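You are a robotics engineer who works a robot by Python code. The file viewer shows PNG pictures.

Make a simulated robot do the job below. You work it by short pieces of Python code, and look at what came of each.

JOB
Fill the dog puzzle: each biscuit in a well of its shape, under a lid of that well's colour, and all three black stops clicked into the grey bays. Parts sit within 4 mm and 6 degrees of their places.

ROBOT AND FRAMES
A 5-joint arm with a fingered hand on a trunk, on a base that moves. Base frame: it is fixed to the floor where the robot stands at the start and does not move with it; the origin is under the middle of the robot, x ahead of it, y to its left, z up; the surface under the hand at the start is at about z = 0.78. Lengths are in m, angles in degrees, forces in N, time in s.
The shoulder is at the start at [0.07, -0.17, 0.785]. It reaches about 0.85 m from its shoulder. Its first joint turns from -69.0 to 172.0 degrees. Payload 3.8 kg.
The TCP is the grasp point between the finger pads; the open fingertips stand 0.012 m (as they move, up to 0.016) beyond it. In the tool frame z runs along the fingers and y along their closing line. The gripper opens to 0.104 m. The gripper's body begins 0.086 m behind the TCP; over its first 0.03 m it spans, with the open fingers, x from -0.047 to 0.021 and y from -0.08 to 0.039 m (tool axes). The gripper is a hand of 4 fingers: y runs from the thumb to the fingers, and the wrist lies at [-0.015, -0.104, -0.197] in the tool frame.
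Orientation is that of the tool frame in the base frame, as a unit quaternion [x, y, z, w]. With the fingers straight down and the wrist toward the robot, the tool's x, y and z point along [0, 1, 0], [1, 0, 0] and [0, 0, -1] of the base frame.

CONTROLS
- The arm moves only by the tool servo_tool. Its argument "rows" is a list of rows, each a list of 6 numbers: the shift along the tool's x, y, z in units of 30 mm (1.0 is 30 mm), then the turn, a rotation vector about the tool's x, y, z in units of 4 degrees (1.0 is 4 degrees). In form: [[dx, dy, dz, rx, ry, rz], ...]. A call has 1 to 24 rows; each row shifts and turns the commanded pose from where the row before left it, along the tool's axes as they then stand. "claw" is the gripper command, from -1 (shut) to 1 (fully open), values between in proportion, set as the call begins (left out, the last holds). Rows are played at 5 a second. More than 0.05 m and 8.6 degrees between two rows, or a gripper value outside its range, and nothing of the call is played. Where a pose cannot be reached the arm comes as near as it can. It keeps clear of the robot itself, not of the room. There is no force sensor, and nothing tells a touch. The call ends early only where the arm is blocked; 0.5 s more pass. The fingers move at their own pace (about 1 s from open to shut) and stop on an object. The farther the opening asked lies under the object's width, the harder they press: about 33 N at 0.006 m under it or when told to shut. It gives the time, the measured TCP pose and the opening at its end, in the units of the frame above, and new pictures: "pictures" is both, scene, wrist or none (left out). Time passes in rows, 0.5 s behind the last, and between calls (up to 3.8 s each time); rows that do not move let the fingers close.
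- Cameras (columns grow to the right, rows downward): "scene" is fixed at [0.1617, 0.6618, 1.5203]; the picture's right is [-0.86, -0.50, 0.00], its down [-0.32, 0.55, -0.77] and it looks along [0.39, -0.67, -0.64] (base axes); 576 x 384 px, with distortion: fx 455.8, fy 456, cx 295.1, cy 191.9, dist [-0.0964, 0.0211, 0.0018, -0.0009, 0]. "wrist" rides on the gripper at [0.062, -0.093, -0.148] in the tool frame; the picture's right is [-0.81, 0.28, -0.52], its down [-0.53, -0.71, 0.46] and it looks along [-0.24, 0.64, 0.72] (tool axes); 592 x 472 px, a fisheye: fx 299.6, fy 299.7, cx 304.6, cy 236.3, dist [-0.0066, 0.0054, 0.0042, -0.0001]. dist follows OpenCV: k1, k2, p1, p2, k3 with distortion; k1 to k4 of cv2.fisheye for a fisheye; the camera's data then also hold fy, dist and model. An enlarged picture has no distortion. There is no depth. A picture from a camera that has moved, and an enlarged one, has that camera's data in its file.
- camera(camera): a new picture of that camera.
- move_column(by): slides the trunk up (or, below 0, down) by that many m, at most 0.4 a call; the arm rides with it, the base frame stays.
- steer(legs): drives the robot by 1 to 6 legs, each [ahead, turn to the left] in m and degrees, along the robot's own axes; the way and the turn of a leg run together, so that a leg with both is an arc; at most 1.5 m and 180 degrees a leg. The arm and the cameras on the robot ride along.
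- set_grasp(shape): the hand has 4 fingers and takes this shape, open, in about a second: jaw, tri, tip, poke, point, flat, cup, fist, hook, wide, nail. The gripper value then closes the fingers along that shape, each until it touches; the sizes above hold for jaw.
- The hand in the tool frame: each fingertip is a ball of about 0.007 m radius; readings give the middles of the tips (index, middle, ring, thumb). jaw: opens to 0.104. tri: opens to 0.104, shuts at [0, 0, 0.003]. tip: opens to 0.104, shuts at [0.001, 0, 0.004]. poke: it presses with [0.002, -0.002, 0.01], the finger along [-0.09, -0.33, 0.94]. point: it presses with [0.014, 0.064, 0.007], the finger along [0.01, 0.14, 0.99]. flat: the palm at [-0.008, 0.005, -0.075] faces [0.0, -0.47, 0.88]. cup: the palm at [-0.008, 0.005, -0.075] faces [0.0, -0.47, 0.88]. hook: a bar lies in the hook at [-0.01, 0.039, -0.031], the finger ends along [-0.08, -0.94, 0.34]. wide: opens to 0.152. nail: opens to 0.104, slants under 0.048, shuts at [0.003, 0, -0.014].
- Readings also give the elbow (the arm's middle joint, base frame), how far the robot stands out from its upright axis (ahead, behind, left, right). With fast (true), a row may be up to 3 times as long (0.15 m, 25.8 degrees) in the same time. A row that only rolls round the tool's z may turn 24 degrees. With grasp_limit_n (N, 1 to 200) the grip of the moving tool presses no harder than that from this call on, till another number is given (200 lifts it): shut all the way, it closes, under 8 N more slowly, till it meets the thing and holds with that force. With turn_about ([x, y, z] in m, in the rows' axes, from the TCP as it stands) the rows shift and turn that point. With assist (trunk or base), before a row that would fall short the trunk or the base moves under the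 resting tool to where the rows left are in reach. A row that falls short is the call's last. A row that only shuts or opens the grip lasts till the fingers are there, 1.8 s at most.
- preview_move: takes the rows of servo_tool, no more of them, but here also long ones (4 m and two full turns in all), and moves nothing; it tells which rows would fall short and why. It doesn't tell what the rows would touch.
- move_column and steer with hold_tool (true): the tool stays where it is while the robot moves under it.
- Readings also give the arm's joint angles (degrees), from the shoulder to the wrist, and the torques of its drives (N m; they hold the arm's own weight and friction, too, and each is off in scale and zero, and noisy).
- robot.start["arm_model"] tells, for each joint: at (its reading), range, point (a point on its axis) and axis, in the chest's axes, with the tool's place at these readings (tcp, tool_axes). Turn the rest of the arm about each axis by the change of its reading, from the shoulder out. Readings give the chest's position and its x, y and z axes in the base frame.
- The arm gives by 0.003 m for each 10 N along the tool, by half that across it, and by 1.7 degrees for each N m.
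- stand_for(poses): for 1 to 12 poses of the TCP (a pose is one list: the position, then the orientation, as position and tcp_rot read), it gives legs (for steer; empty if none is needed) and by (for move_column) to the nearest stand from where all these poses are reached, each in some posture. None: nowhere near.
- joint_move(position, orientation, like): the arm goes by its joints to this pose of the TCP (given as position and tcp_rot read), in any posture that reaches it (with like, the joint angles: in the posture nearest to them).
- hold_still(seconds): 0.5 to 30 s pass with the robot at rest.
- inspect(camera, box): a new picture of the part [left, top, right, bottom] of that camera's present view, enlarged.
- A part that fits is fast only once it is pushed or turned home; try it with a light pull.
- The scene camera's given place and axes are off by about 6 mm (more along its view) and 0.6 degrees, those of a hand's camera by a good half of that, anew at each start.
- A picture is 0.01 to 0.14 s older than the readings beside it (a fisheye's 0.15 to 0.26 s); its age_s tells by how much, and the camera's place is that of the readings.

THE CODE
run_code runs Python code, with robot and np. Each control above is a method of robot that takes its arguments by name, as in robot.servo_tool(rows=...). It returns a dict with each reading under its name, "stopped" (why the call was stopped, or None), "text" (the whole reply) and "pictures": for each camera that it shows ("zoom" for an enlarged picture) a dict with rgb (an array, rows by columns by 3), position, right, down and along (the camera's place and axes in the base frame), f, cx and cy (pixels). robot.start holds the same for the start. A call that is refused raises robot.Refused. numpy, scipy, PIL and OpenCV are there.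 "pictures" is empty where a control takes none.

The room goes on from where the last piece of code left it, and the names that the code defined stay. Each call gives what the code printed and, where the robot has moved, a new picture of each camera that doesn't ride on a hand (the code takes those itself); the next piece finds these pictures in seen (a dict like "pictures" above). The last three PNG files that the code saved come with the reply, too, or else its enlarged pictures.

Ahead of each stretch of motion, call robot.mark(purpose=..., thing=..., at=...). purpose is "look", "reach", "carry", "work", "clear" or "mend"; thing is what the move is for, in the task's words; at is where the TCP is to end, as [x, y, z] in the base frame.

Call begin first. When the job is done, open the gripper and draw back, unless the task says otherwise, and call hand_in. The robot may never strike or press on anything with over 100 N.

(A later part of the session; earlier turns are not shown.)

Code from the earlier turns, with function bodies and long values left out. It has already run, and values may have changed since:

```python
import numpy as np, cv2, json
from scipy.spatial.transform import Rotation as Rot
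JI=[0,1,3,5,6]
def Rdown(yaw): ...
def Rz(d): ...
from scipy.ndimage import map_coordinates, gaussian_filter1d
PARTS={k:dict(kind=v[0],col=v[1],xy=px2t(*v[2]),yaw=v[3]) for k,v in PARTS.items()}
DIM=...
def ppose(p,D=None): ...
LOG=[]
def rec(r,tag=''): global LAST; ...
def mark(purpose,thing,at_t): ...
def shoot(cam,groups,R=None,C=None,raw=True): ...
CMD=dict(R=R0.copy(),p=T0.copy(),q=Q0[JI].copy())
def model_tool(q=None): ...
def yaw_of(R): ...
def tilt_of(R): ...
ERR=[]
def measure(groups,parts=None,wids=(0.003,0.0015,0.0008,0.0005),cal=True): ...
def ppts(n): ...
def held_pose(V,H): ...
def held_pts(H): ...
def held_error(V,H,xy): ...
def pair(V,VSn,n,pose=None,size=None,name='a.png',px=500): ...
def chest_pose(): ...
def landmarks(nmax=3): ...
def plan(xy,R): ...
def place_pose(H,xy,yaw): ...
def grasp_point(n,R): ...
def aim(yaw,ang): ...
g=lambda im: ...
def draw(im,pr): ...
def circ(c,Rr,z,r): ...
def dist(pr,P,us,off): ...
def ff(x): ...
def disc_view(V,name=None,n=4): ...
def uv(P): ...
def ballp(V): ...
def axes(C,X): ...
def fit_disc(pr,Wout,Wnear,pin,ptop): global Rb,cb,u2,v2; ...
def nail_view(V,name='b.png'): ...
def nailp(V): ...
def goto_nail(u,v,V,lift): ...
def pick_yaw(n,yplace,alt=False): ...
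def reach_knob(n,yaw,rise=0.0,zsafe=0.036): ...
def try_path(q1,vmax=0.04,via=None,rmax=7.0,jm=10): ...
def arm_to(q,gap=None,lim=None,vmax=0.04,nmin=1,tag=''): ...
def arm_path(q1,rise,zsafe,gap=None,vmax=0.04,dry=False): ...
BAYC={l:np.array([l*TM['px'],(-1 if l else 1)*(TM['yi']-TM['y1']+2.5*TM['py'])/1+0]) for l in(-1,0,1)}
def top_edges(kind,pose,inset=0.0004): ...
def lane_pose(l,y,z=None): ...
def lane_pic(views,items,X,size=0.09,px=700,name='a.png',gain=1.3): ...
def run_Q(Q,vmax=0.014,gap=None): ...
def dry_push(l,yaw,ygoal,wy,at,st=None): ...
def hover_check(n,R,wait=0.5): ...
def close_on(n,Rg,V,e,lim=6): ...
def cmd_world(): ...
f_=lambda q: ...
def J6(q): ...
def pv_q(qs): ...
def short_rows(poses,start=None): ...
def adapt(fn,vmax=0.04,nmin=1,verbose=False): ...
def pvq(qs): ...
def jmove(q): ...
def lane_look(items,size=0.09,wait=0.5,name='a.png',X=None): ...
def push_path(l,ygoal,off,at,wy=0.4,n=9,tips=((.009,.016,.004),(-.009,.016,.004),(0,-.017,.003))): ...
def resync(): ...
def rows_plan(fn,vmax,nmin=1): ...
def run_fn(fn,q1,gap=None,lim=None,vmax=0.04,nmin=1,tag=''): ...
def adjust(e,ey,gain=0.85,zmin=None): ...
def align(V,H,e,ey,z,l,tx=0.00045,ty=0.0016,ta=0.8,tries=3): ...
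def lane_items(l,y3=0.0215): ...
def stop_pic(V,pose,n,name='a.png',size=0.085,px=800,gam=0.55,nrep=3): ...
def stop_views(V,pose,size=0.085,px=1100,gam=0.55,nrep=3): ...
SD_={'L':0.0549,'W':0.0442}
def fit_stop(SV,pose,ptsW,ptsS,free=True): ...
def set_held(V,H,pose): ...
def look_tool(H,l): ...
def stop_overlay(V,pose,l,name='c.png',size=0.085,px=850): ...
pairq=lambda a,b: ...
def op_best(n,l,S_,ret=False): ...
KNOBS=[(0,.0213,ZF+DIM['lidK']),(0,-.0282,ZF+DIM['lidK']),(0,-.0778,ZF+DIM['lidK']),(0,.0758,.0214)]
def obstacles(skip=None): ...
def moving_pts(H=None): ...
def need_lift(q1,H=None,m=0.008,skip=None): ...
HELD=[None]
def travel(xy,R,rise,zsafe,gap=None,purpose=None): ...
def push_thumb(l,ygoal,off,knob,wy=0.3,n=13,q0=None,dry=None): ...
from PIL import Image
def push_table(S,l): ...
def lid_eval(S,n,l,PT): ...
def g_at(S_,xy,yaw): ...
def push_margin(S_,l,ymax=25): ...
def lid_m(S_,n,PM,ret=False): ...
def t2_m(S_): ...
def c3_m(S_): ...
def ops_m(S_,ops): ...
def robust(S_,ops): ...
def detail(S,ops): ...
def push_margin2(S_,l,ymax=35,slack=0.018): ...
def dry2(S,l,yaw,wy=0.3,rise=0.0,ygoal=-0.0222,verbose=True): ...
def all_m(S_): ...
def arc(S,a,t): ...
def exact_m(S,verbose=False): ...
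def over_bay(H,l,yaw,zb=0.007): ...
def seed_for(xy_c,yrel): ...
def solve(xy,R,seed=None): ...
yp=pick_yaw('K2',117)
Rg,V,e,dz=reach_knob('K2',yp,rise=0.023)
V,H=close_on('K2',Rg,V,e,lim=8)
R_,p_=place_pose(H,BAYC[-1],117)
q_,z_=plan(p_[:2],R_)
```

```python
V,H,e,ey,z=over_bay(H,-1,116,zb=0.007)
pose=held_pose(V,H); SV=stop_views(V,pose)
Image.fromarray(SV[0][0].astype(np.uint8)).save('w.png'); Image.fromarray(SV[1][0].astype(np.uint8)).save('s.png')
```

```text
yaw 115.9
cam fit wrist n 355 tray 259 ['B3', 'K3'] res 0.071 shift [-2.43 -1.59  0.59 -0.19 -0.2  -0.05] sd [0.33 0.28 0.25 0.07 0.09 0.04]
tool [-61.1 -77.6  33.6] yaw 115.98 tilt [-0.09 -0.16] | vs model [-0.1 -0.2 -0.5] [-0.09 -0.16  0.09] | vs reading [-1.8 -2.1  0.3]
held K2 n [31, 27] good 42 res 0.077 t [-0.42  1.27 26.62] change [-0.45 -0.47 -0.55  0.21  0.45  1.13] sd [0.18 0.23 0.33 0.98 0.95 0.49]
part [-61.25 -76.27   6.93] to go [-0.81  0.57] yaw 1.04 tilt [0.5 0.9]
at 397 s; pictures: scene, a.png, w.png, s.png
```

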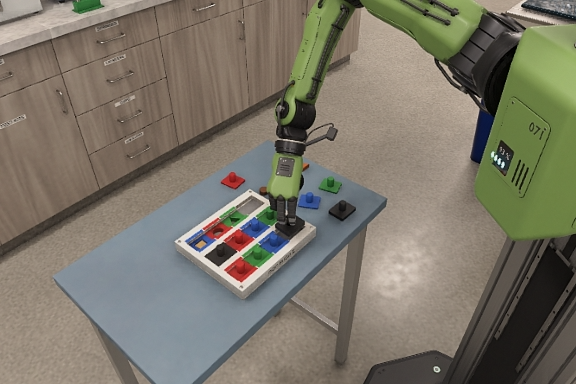

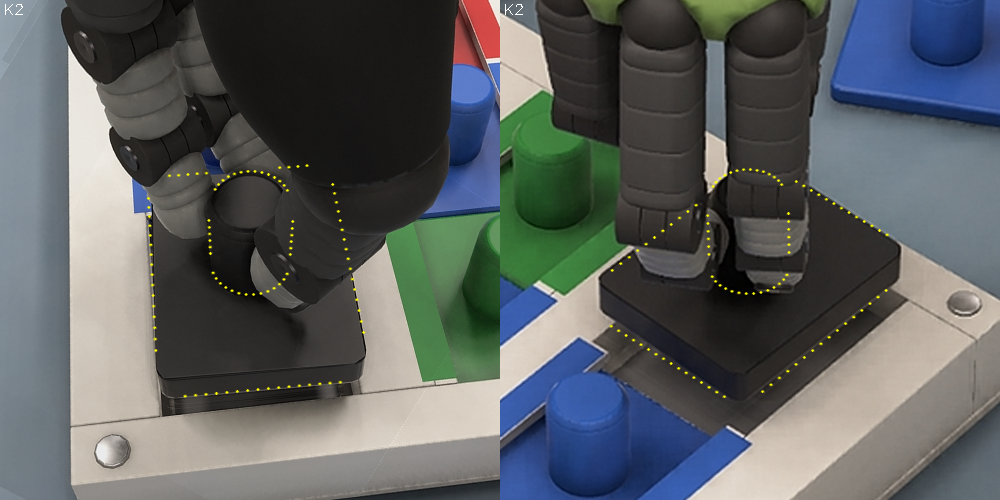

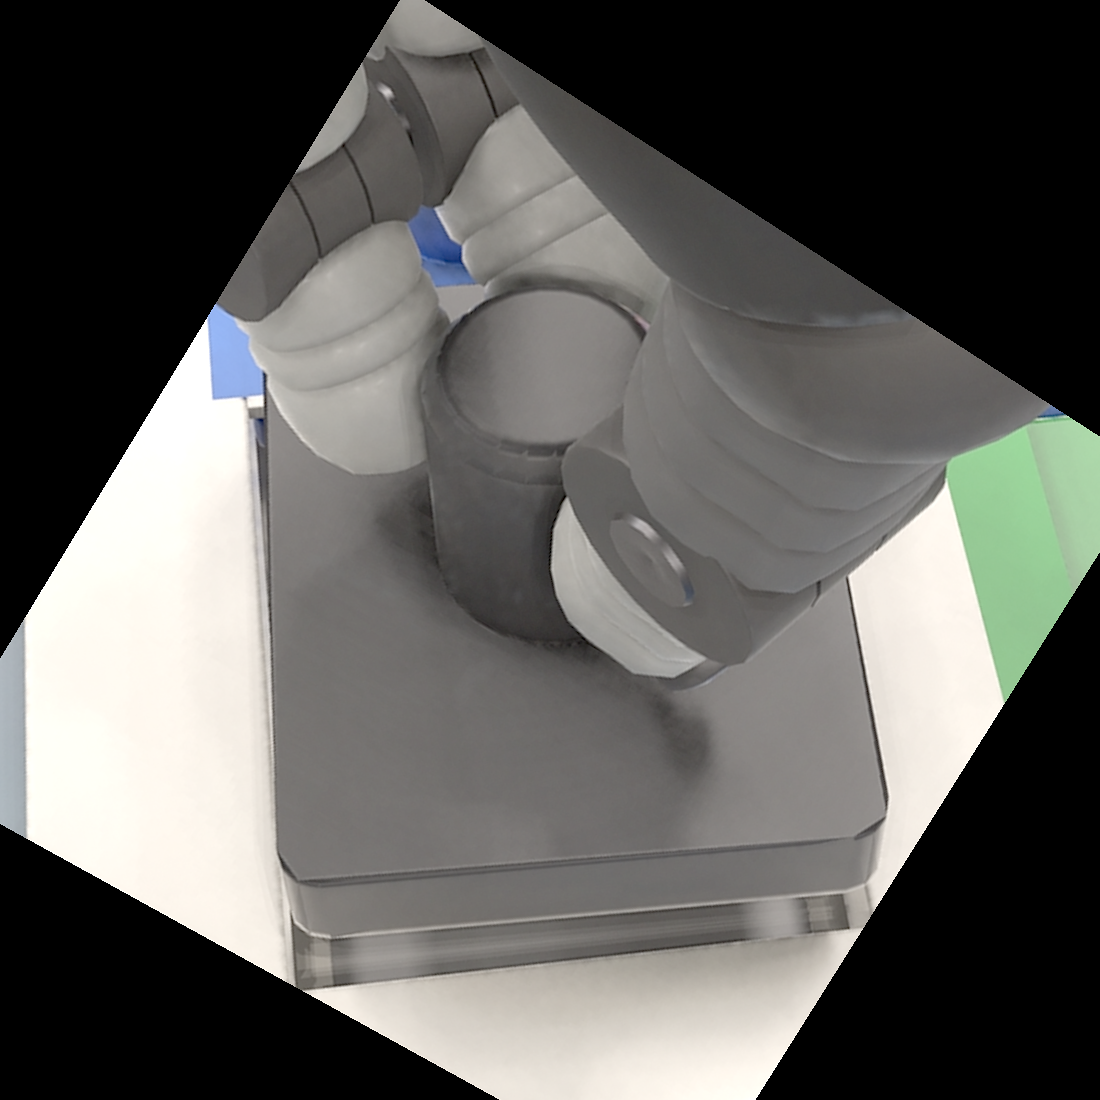

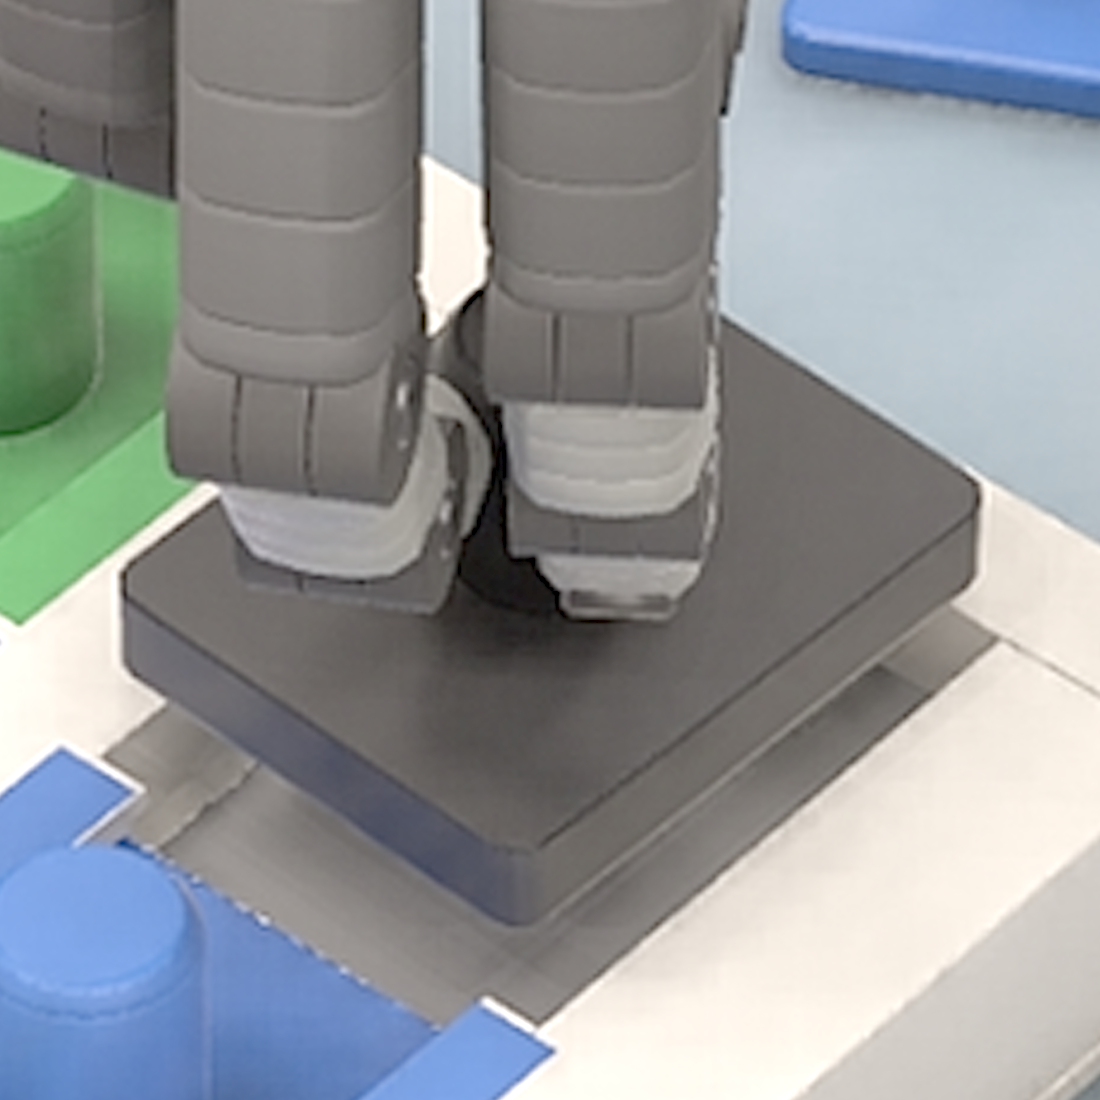

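```python
def snap(im,pts,dirs,w=7,l=14):
    g=im.mean(2); out=[]
    for u,d in zip(np.array(pts,float),dirs):
        t=np.array(d,float); t/=np.linalg.norm(t); n=np.array([-t[1],t[0]]); a=np.arange(-w,w+.01,.25); b=np.arange(-l,l+1)
        P=u+a[:,None,None]*n+b[None,:,None]*t; pr=map_coordinates(g,[P[...,1],P[...,0]],order=1).mean(1); out.append(u+a[pr.argmin()]*n)
    return np.array(out)
pW=[(266,450),(269,620),(274,750),(277,830),(330,880),(560,862),(830,841),(851,600),(865,690),(882,785),(462,286)]
dW=[(.03,1)]*4+[(1,-.08)]*3+[(.17,1)]*3+[(1,-.06)]
pS=[(170,632),(320,730),(470,828),(560,835),(750,685),(950,530),(745,328),(850,392),(950,456),(150,548),(200,513)]
dS=[(1,.65)]*3+[(1,-.78)]*3+[(1,.62)]*3+[(1,-.72)]*2
sW,sS=snap(SV[0][0],pW,dW),snap(SV[1][0],pS,dS); print(np.round(sW-pW,1).tolist()); print(np.round(sS-pS,1).tolist())
ps,x=fit_stop(SV,pose,sW,sS,free=False); ps2,x2=fit_stop(SV,pose,pW,pS,free=False); fit_stop(SV,pose,sW,sS,free=True)
for p__ in(ps,ps2):
    held_error(V,set_held(V,H,p__),BAYC[-1])
stop_overlay(V,ps,-1)
```

```text
[[-0.2, 0.0], [1.2, -0.0], [0.7, -0.0], [0.2, -0.0], [0.0, 0.0], [-0.1, -1.0], [-0.1, -1.0], [-0.5, 0.1], [1.7, -0.3], [2.0, -0.3], [-0.2, -3.0]]
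[[1.2, -1.9], [-0.5, 0.8], [-2.9, 4.4], [-2.6, -3.4], [0.2, 0.2], [0.5, 0.6], [-2.8, 4.5], [-3.7, 5.9], [-3.7, 5.9], [1.0, 1.4], [-0.1, -0.2]]
change [ 0.42 -0.33 -0.29  0.32 -1.07 -1.1  54.62 43.98] sd [0.08 0.11 0.12 0.26 0.42 0.2  0.05 0.05] res 1.0
change [ 0.33 -0.66 -0.18 -0.19 -0.93 -1.16 54.62 43.97] sd [0.08 0.11 0.12 0.26 0.42 0.2  0.05 0.05] res 1.3
change [ 0.42 -0.36 -0.26  0.33 -1.22 -1.09 54.54 43.85] sd [0.08 0.11 0.12 0.27 0.45 0.2  0.18 0.12] res 0.7
part [-60.83 -76.6    6.64] to go [-1.23  0.9 ] yaw 2.16 tilt [-0.5  0.5]
part [-60.92 -76.93   6.75] to go [-1.15  1.23] yaw 2.22 tilt [-0.4  1.1]
at 397 s; pictures: c.png
```

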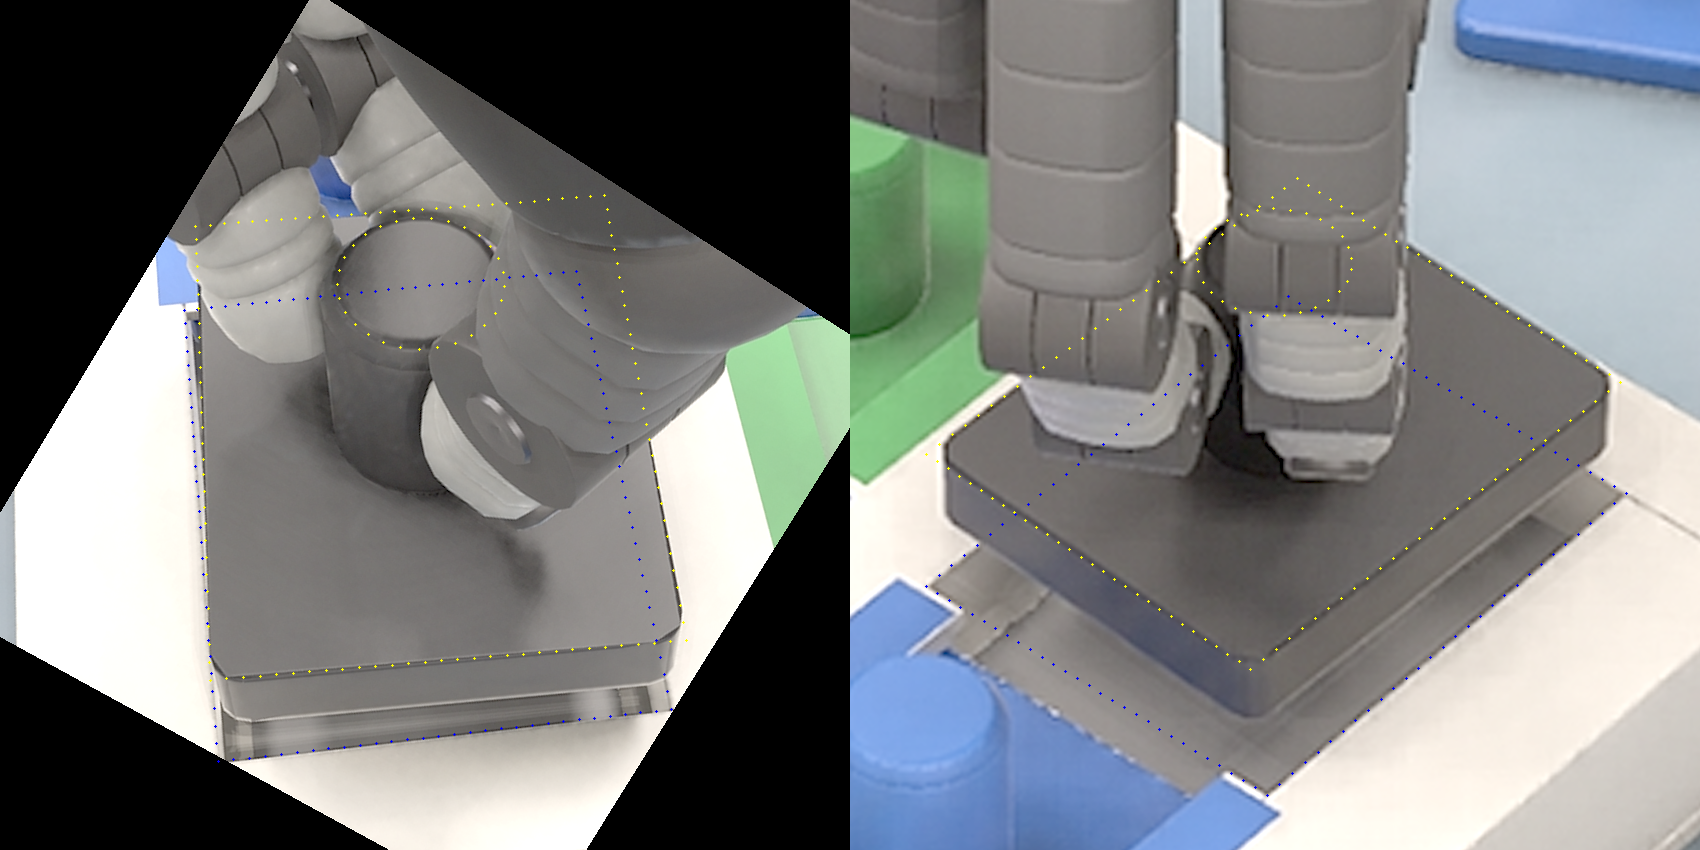

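```python
H=set_held(V,H,ps); HELD[0]=H; e,ey,z=held_error(V,H,BAYC[-1])
Rm,pm=model_tool(); o=held_pose(V,H)[1]-V['pt']; e2=e+(o-Rz(ey)@o)[:2]+[0,0.0001]
adjust(e2,ey,gain=1); V,e,ey,z=look_tool(H,-1); stop_overlay(V,held_pose(V,H),-1)
```

```text
part [-60.83 -76.6    6.64] to go [-1.23  0.9 ] yaw 2.16 tilt [-0.5  0.5]
cam fit wrist n 386 tray 286 ['B3', 'K3'] res 0.083 shift [-0.08 -0.81  0.17 -0.08 -0.21  0.05] sd [0.39 0.25 0.26 0.07 0.11 0.04]
tool [-61.5 -77.   35. ] yaw 118.04 tilt [ 0.03 -0.18] | vs model [ 0.7 -0.6 -0.7] [ 0.03 -0.17 -0.01] | vs reading [ 0.4 -1.   0.1]
part [-61.21 -75.95   8.04] to go [-0.85  0.26] yaw 0.11 tilt [-0.5  0.4]
at 398 s; pictures: scene, c.png
```

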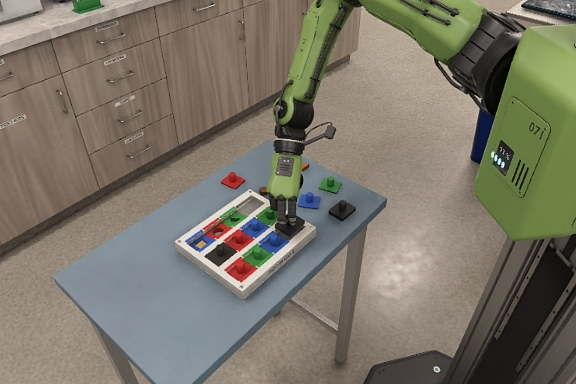

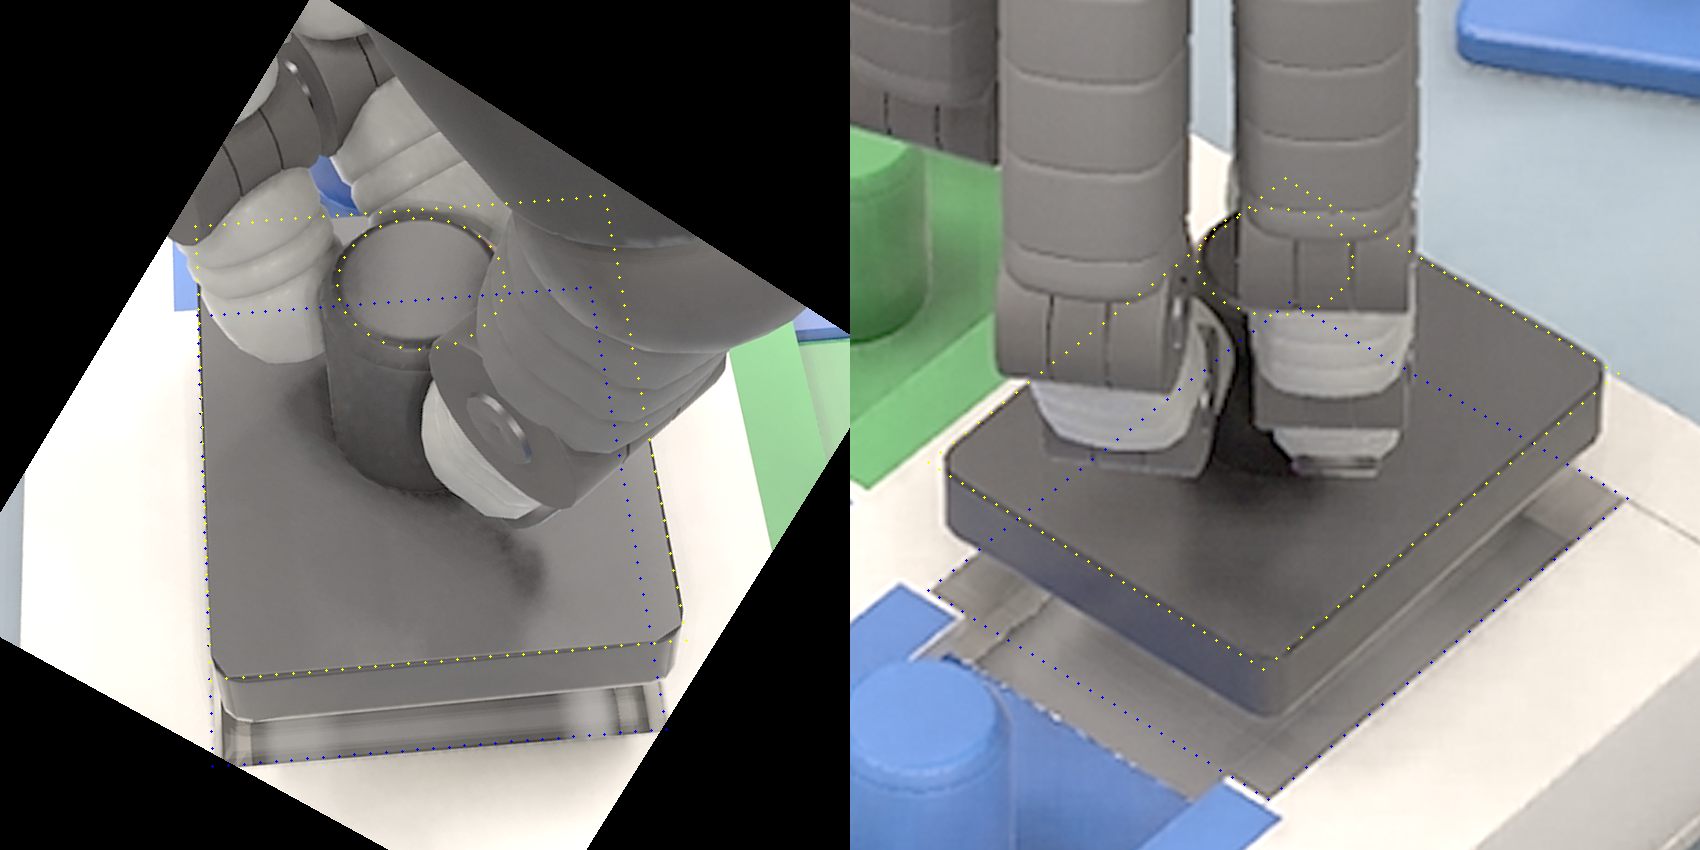

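```python
def auto_stop(V,pose,selW,selS,free=False):
    SV=stop_views(V,pose); a,b,h=SD_['L']/2,SD_['W']/2,DIM['stopH']; R_=pose[0]; sg=1 if R_[1,0]>0 else -1
    def pt(side,s):   # side in tray directions; s along +X or +Y
        return {'-X':[s*a,b,h],'+X':[s*a,-b,h],'+Y':[a,-s*b,h],'-Y':[-a,-s*b,h]}[side]*np.array([sg,sg,1])
    pts=[]
    for (im,pr,C),sel in zip(SV,(selW,selS)):
        U=pr(np.array([pt(*k) for k in sel])@R_.T+pose[1]); U2=pr(np.array([pt(k[0],k[1]+.05) for k in sel])@R_.T+pose[1]); S_=snap(im,U,U2-U,w=9); pts.append(S_); print(np.round(np.linalg.norm(S_-U,axis=1),1))
    return fit_stop(SV,pose,pts[0],pts[1],free)[0]
selW=[('-X',s) for s in(-.8,-.5,-.2,.1,.4)]+[('-Y',s) for s in(-.7,0,.7)]+[('+X',s) for s in(-.8,-.5,-.25)]
selS=[('+Y',s) for s in(-.7,0,.7)]+[('-X',s) for s in(-.8,-.3,.3,.8)]+[('-Y',s) for s in(-.75,-.4,0)]+[('+X',s) for s in(.8,.7)]
ps=auto_stop(V,held_pose(V,H),selW,selS); held_error(V,set_held(V,H,ps),BAYC[-1])
V2=measure([(held_pts(H),130)]+landmarks()+[(ppts('B3'),130),(ppts('G3'),130)]); held_error(V2,H,BAYC[-1])
```

```text
[2.7 1.8 1.3 0.8 0.8 0.7 1.7 0.5 0.  0.5 0.7]
[2.3 1.5 0.  5.5 3.  0.5 1.8 1.  0.  1.  4.7 3.8]
change [-0.07  0.06 -0.03 -0.01  0.64  0.3  54.62 43.97] sd [0.08 0.15 0.13 0.38 0.43 0.22 0.05 0.05] res 0.8
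part [-61.28 -75.9    8.01] to go [-0.78  0.2 ] yaw -0.20 tilt [0.1 0.4]
cam fit wrist n 405 tray 286 ['B3', 'K3'] res 0.076 shift [-0.09 -0.76  0.21 -0.08 -0.2   0.03] sd [0.45 0.28 0.25 0.07 0.12 0.04]
tool [-61.5 -76.9  35. ] yaw 118.02 tilt [ 0.03 -0.16] | vs model [ 0.7 -0.5 -0.7] [ 0.02 -0.15 -0.03] | vs reading [ 0.4 -1.   0.1]
part [-61.23 -75.92   8.07] to go [-0.84  0.23] yaw 0.12 tilt [-0.5  0.4]
at 398 s; pictures: 2069_zoom.png, 2070_zoom.png, 2071_zoom.png
```

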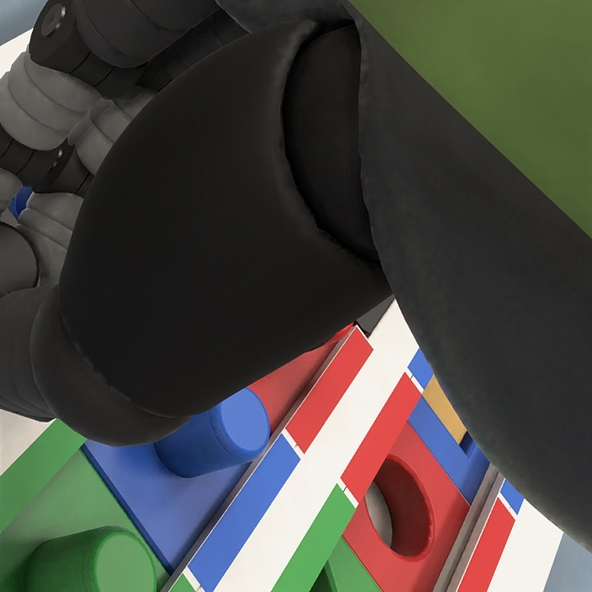

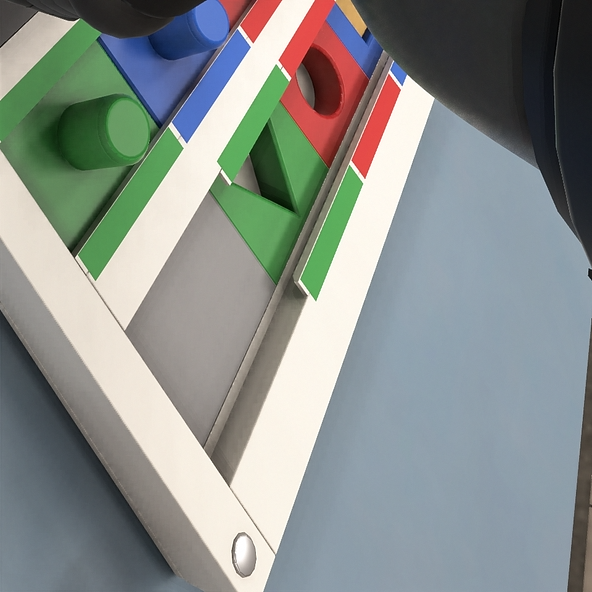

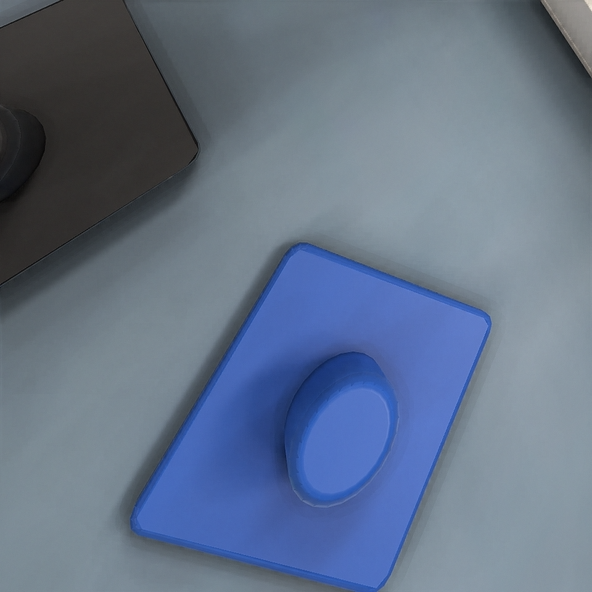

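```python
adjust([-0.0008,0.0002],0.0,gain=1); V,e,ey,z=look_tool(H,-1)
ps=auto_stop(V,held_pose(V,H),selW,selS); held_error(V,set_held(V,H,ps),BAYC[-1]); stop_overlay(V,ps,-1)
```

```text
cam fit wrist n 373 tray 276 ['B3', 'K3'] res 0.087 shift [-1.06 -0.82 -0.68 -0.11 -0.23  0.01] sd [0.45 0.27 0.29 0.07 0.12 0.04]
tool [-62.8 -76.8  34.6] yaw 117.99 tilt [-0.  -0.2] | vs model [ 0.2 -0.6 -1.1] [-0.01 -0.18 -0.05] | vs reading [-0.5 -1.1 -0.9]
part [-62.49 -75.83   7.73] to go [0.43 0.14] yaw 0.15 tilt [-0.6  0.5]
[7.3 8.7 5.3 2.3 0.7 2.5 1.  7.  9.  6.5 3.8]
[4.  1.5 0.5 8.5 5.  0.5 1.5 1.5 0.2 1.  4.  3.7]
change [ 0.18  0.14  0.07  0.2   0.05  1.26 54.62 43.99] sd [0.09 0.15 0.13 0.38 0.44 0.22 0.05 0.05] res 1.1
part [-62.31 -75.7    7.8 ] to go [0.24 0.  ] yaw -1.11 tilt [-0.5  0.2]
at 399 s; pictures: scene, c.png
```

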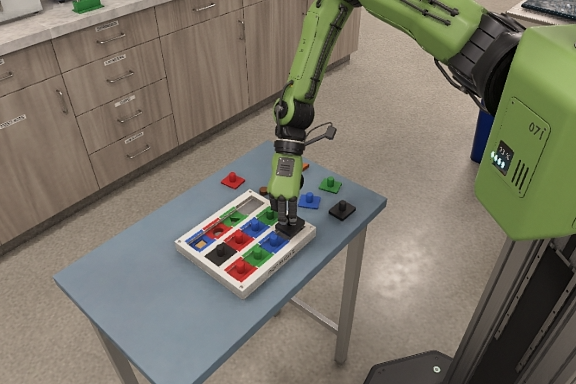

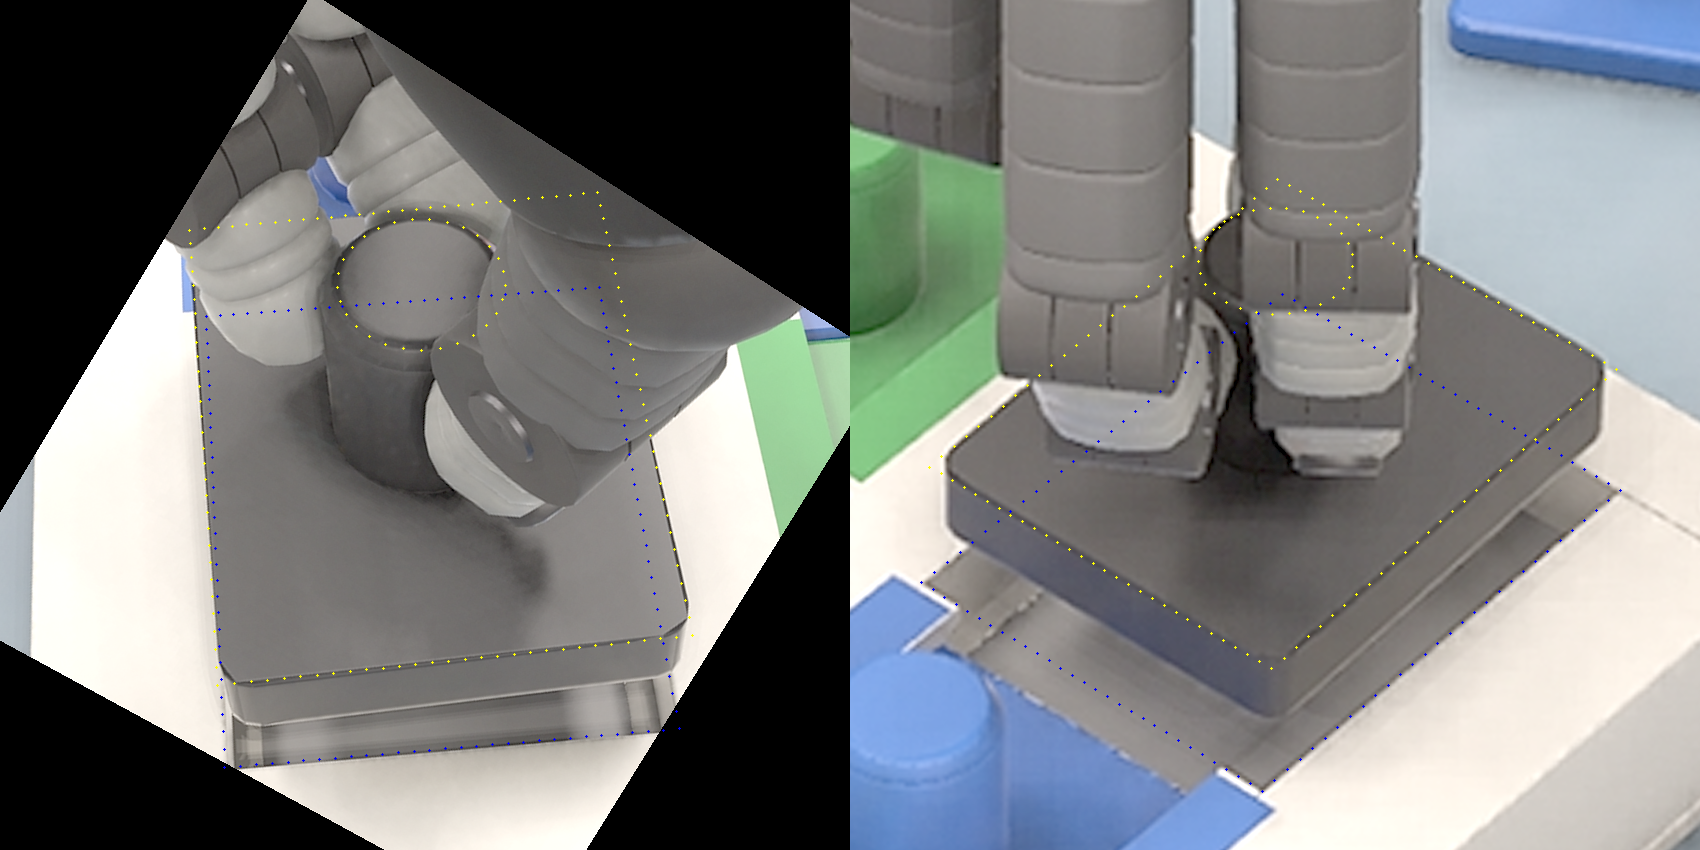

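```python
H=set_held(V,H,ps); HELD[0]=H
adjust([0.0002,0.0],-0.9,gain=1); V,e,ey,z=look_tool(H,-1)
ps=auto_stop(V,held_pose(V,H),selW,selS); e,ey,z=held_error(V,set_held(V,H,ps),BAYC[-1]); stop_overlay(V,ps,-1); print(LAST['fingertips'])
```

```text
cam fit wrist n 351 tray 275 ['B3', 'K3'] res 0.076 shift [-1.18 -0.69 -0.43 -0.16 -0.22 -0.05] sd [0.44 0.28 0.27 0.07 0.12 0.04]
tool [-63.1 -76.5  34.7] yaw 117.24 tilt [-0.05 -0.18] | vs model [-0.4 -0.3 -0.6] [-0.06 -0.16  0.1 ] | vs reading [-0.5 -1.1 -0.7]
part [-62.62 -75.38   7.84] to go [ 0.55 -0.32] yaw -0.36 tilt [-0.5  0.3]
[3.5 2.2 1.2 0.5 0.  0.8 1.8 2.  0.5 0.3 1. ]
[1.5 0.3 1.  0.3 0.2 1.5 0.2 3.  2.3 2.  2.8 3. ]
change [ 0.    0.17 -0.12  0.24  0.13  0.29 54.62 43.98] sd [0.09 0.15 0.13 0.38 0.44 0.22 0.05 0.05] res 0.9
part [-62.61 -75.21   7.72] to go [ 0.55 -0.48] yaw -0.66 tilt [-0.4  0.1]
[[0.009, 0.0111, 0.0041], [-0.0097, 0.0109, 0.0038], [-0.0252, -0.0036, -0.0656], [0.0006, -0.0137, 0.0032]]
at 400 s; pictures: scene, c.png
```

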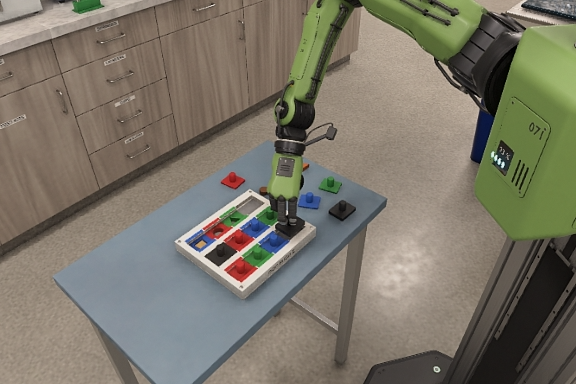

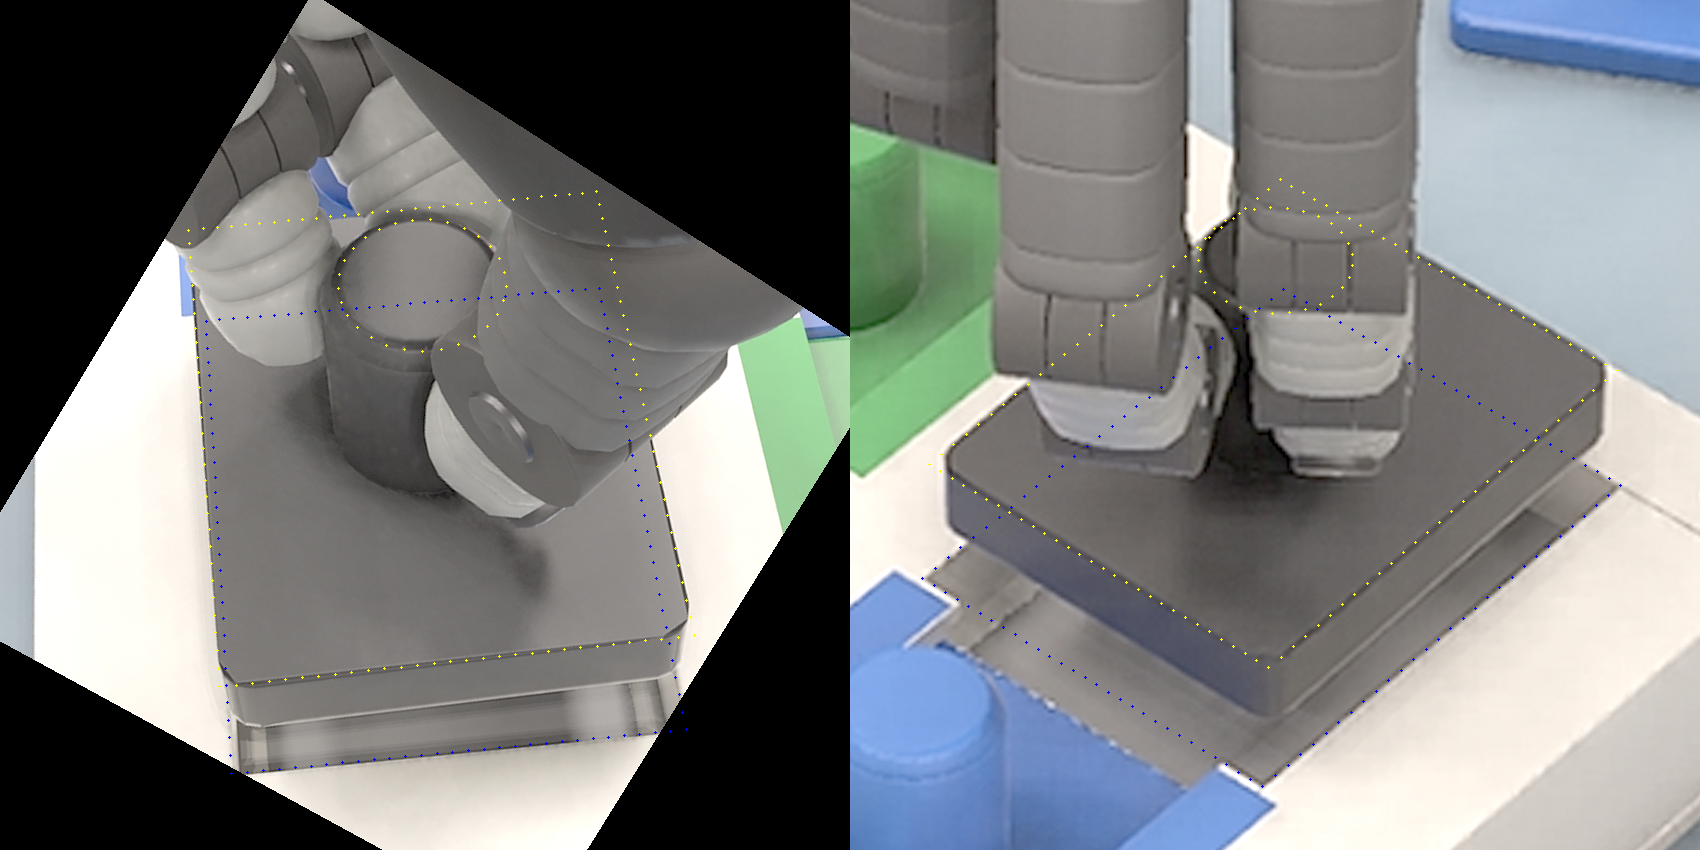

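```python
H=set_held(V,H,ps); HELD[0]=H
adjust([0.00055,-0.0004],-0.6,gain=1); V,e,ey,z=look_tool(H,-1)
ps=auto_stop(V,held_pose(V,H),selW,selS); e,ey,z=held_error(V,set_held(V,H,ps),BAYC[-1]); print(LAST['fingertips'])
```

```text
cam fit wrist n 355 tray 265 ['B3', 'K3'] res 0.068 shift [-0.27 -0.04  0.39 -0.2  -0.15 -0.01] sd [0.36 0.26 0.25 0.07 0.09 0.04]
tool [-61.4 -76.9  34.4] yaw 116.47 tilt [-0.09 -0.12] | vs model [ 0.8 -0.2 -0.4] [-0.1  -0.09 -0.07] | vs reading [ 0.1 -0.5  0. ]
part [-60.88 -75.61   7.46] to go [-1.18 -0.09] yaw 0.12 tilt [-0.3  0.1]
[1.  0.5 0.5 0.2 0.3 1.5 1.5 1.5 0.5 0.8 1.3]
[2.5 0.5 3.  0.5 0.5 1.  0.2 1.7 0.5 0.5 1.7 1.3]
change [ 0.01  0.03 -0.04 -0.02 -0.08 -0.01 54.62 43.98] sd [0.08 0.15 0.13 0.38 0.44 0.22 0.05 0.05] res 0.9
part [-60.88 -75.58   7.42] to go [-1.19 -0.12] yaw 0.13 tilt [-0.4  0.1]
[[0.009, 0.0111, 0.0041], [-0.0097, 0.0109, 0.0038], [-0.0252, -0.0036, -0.0656], [0.0006, -0.0137, 0.0032]]
at 401 s; pictures: scene, 2122_zoom.png, 2123_zoom.png, 2124_zoom.png
```

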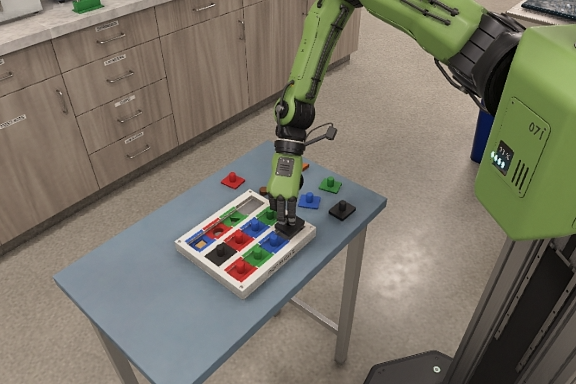

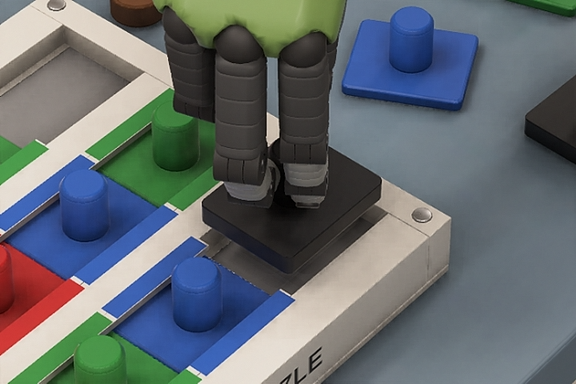

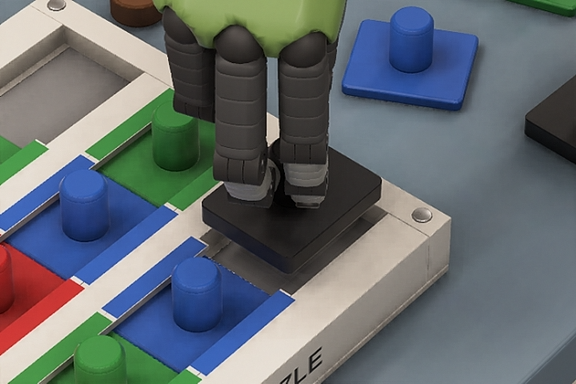

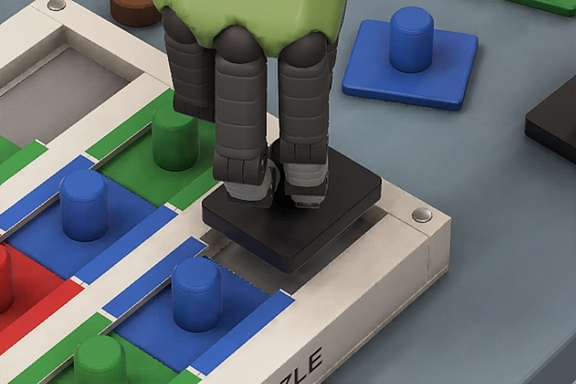

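```python
prev=None
for E in ERR[-9:]:
    L=LOG[E['i']-1]
    print(E['i'],L['t'],'dq',np.round(E['q']-prev,2) if prev is not None else '', 'off',np.round(E['off']*1000,2),np.round(E['roff'],2),'read-cmd',np.round(np.array(L['joint angles'])[JI]-E['q'],2)); prev=E['q']
Rc,pc=chest_pose(); q=CMD['q']
for j in range(5):
    dq=np.zeros(5); dq[j]=.1; Ra,pa=model_tool(q); Rb,pb=model_tool(q+dq); o=Ra@H['t']
    print(j,'per 0.1 deg: mm',np.round((pb+Rb@H['t']-pa-o)*1000,2),'rot',np.round(np.degrees(Rot.from_matrix(Rb@Ra.T).as_rotvec()),2))
```

```text
344 387.4 dq  off [ 0.26 -0.1  -0.1 ] [-0.09 -0.02  0.12] read-cmd [-0.15  0.12 -0.04  0.1   0.1 ]
346 389.0 dq [0. 0. 0. 0. 0.] off [0.13 0.72 0.42] [-0.17 -0.1   0.07] read-cmd [ 0.05  0.02  0.06 -0.   -0.1 ]
348 390.6 dq [0. 0. 0. 0. 0.] off [-0.06  0.71  0.44] [-0.17 -0.11  0.08] read-cmd [ 0.05 -0.08  0.06 -0.   -0.1 ]
352 397.0 dq [-12.39  51.54  24.97  27.68 -21.42] off [-0.1  -0.17 -0.52] [-0.09 -0.16  0.09] read-cmd [ 0.04 -0.02 -0.    0.12 -0.18]
354 398.0 dq [-0.19  1.03 -0.3   1.31 -0.98] off [ 0.71 -0.57 -0.75] [ 0.03 -0.17 -0.01] read-cmd [ 0.02 -0.15 -0.2   0.31 -0.1 ]
354 398.0 dq [0. 0. 0. 0. 0.] off [ 0.7  -0.54 -0.72] [ 0.02 -0.15 -0.03] read-cmd [ 0.02 -0.15 -0.2   0.31 -0.1 ]
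356 398.9 dq [ 0.   -0.    0.16 -0.17 -0.  ] off [ 0.18 -0.63 -1.09] [-0.01 -0.18 -0.05] read-cmd [ 0.02 -0.15 -0.06  0.18 -0.1 ]
358 400.0 dq [ 0.12 -0.39  0.21 -0.62  0.46] off [-0.38 -0.28 -0.65] [-0.06 -0.16  0.1 ] read-cmd [ 0.    0.03  0.03  0.1  -0.07]
360 401.0 dq [ 0.04 -0.3   0.03 -0.32  0.25] off [ 0.78 -0.24 -0.37] [-0.1  -0.09 -0.07] read-cmd [ 0.06 -0.06 -0.2   0.22  0.08]
0 per 0.1 deg: mm [0.45 0.62 0.48] rot [ 0.08 -0.06 -0.  ]
1 per 0.1 deg: mm [0.13 0.19 0.15] rot [-0.03 -0.04  0.08]
2 per 0.1 deg: mm [-0.89  0.14  0.13] rot [0.02 0.08 0.05]
3 per 0.1 deg: mm [-0.41  0.03  0.12] rot [0.02 0.08 0.05]
4 per 0.1 deg: mm [-0.09 -0.02  0.01] rot [-0.03  0.05 -0.08]
at 401 s; pictures: none, as the robot has not moved
```

```python
H=set_held(V,H,ps); HELD[0]=H
adjust([-0.00075,-0.0001],0.0,gain=1); V,e,ey,z=look_tool(H,-1)
ps=auto_stop(V,held_pose(V,H),selW,selS); e,ey,z=held_error(V,set_held(V,H,ps),BAYC[-1]); stop_overlay(V,ps,-1)
```

```text
cam fit wrist n 356 tray 265 ['B3', 'K3'] res 0.070 shift [-0.31 -0.49  0.17 -0.22 -0.2   0.02] sd [0.39 0.26 0.26 0.07 0.1  0.04]
tool [-63.  -76.8  34.1] yaw 116.50 tilt [-0.11 -0.17] | vs model [-0.2 -0.1 -0.5] [-0.13 -0.13 -0.04] | vs reading [ 0.2 -1.  -0.2]
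part [-62.53 -75.56   7.07] to go [ 0.46 -0.14] yaw 0.10 tilt [-0.4  0.1]
[8.8 7.5 9.  8.3 6.2 6.5 1.  5.8 8.7 7.3 9. ]
[4.7 6.5 7.7 5.2 2.2 1.5 6.2 3.  3.  3.5 5.2 6.3]
change [-0.66  0.32  0.21  1.17  2.17  0.6  54.62 43.94] sd [0.09 0.15 0.13 0.37 0.41 0.22 0.05 0.05] res 5.0
part [-63.19 -75.24   7.28] to go [ 1.13 -0.46] yaw -0.48 tilt [ 1.7 -1. ]
at 402 s; pictures: scene, c.png
```

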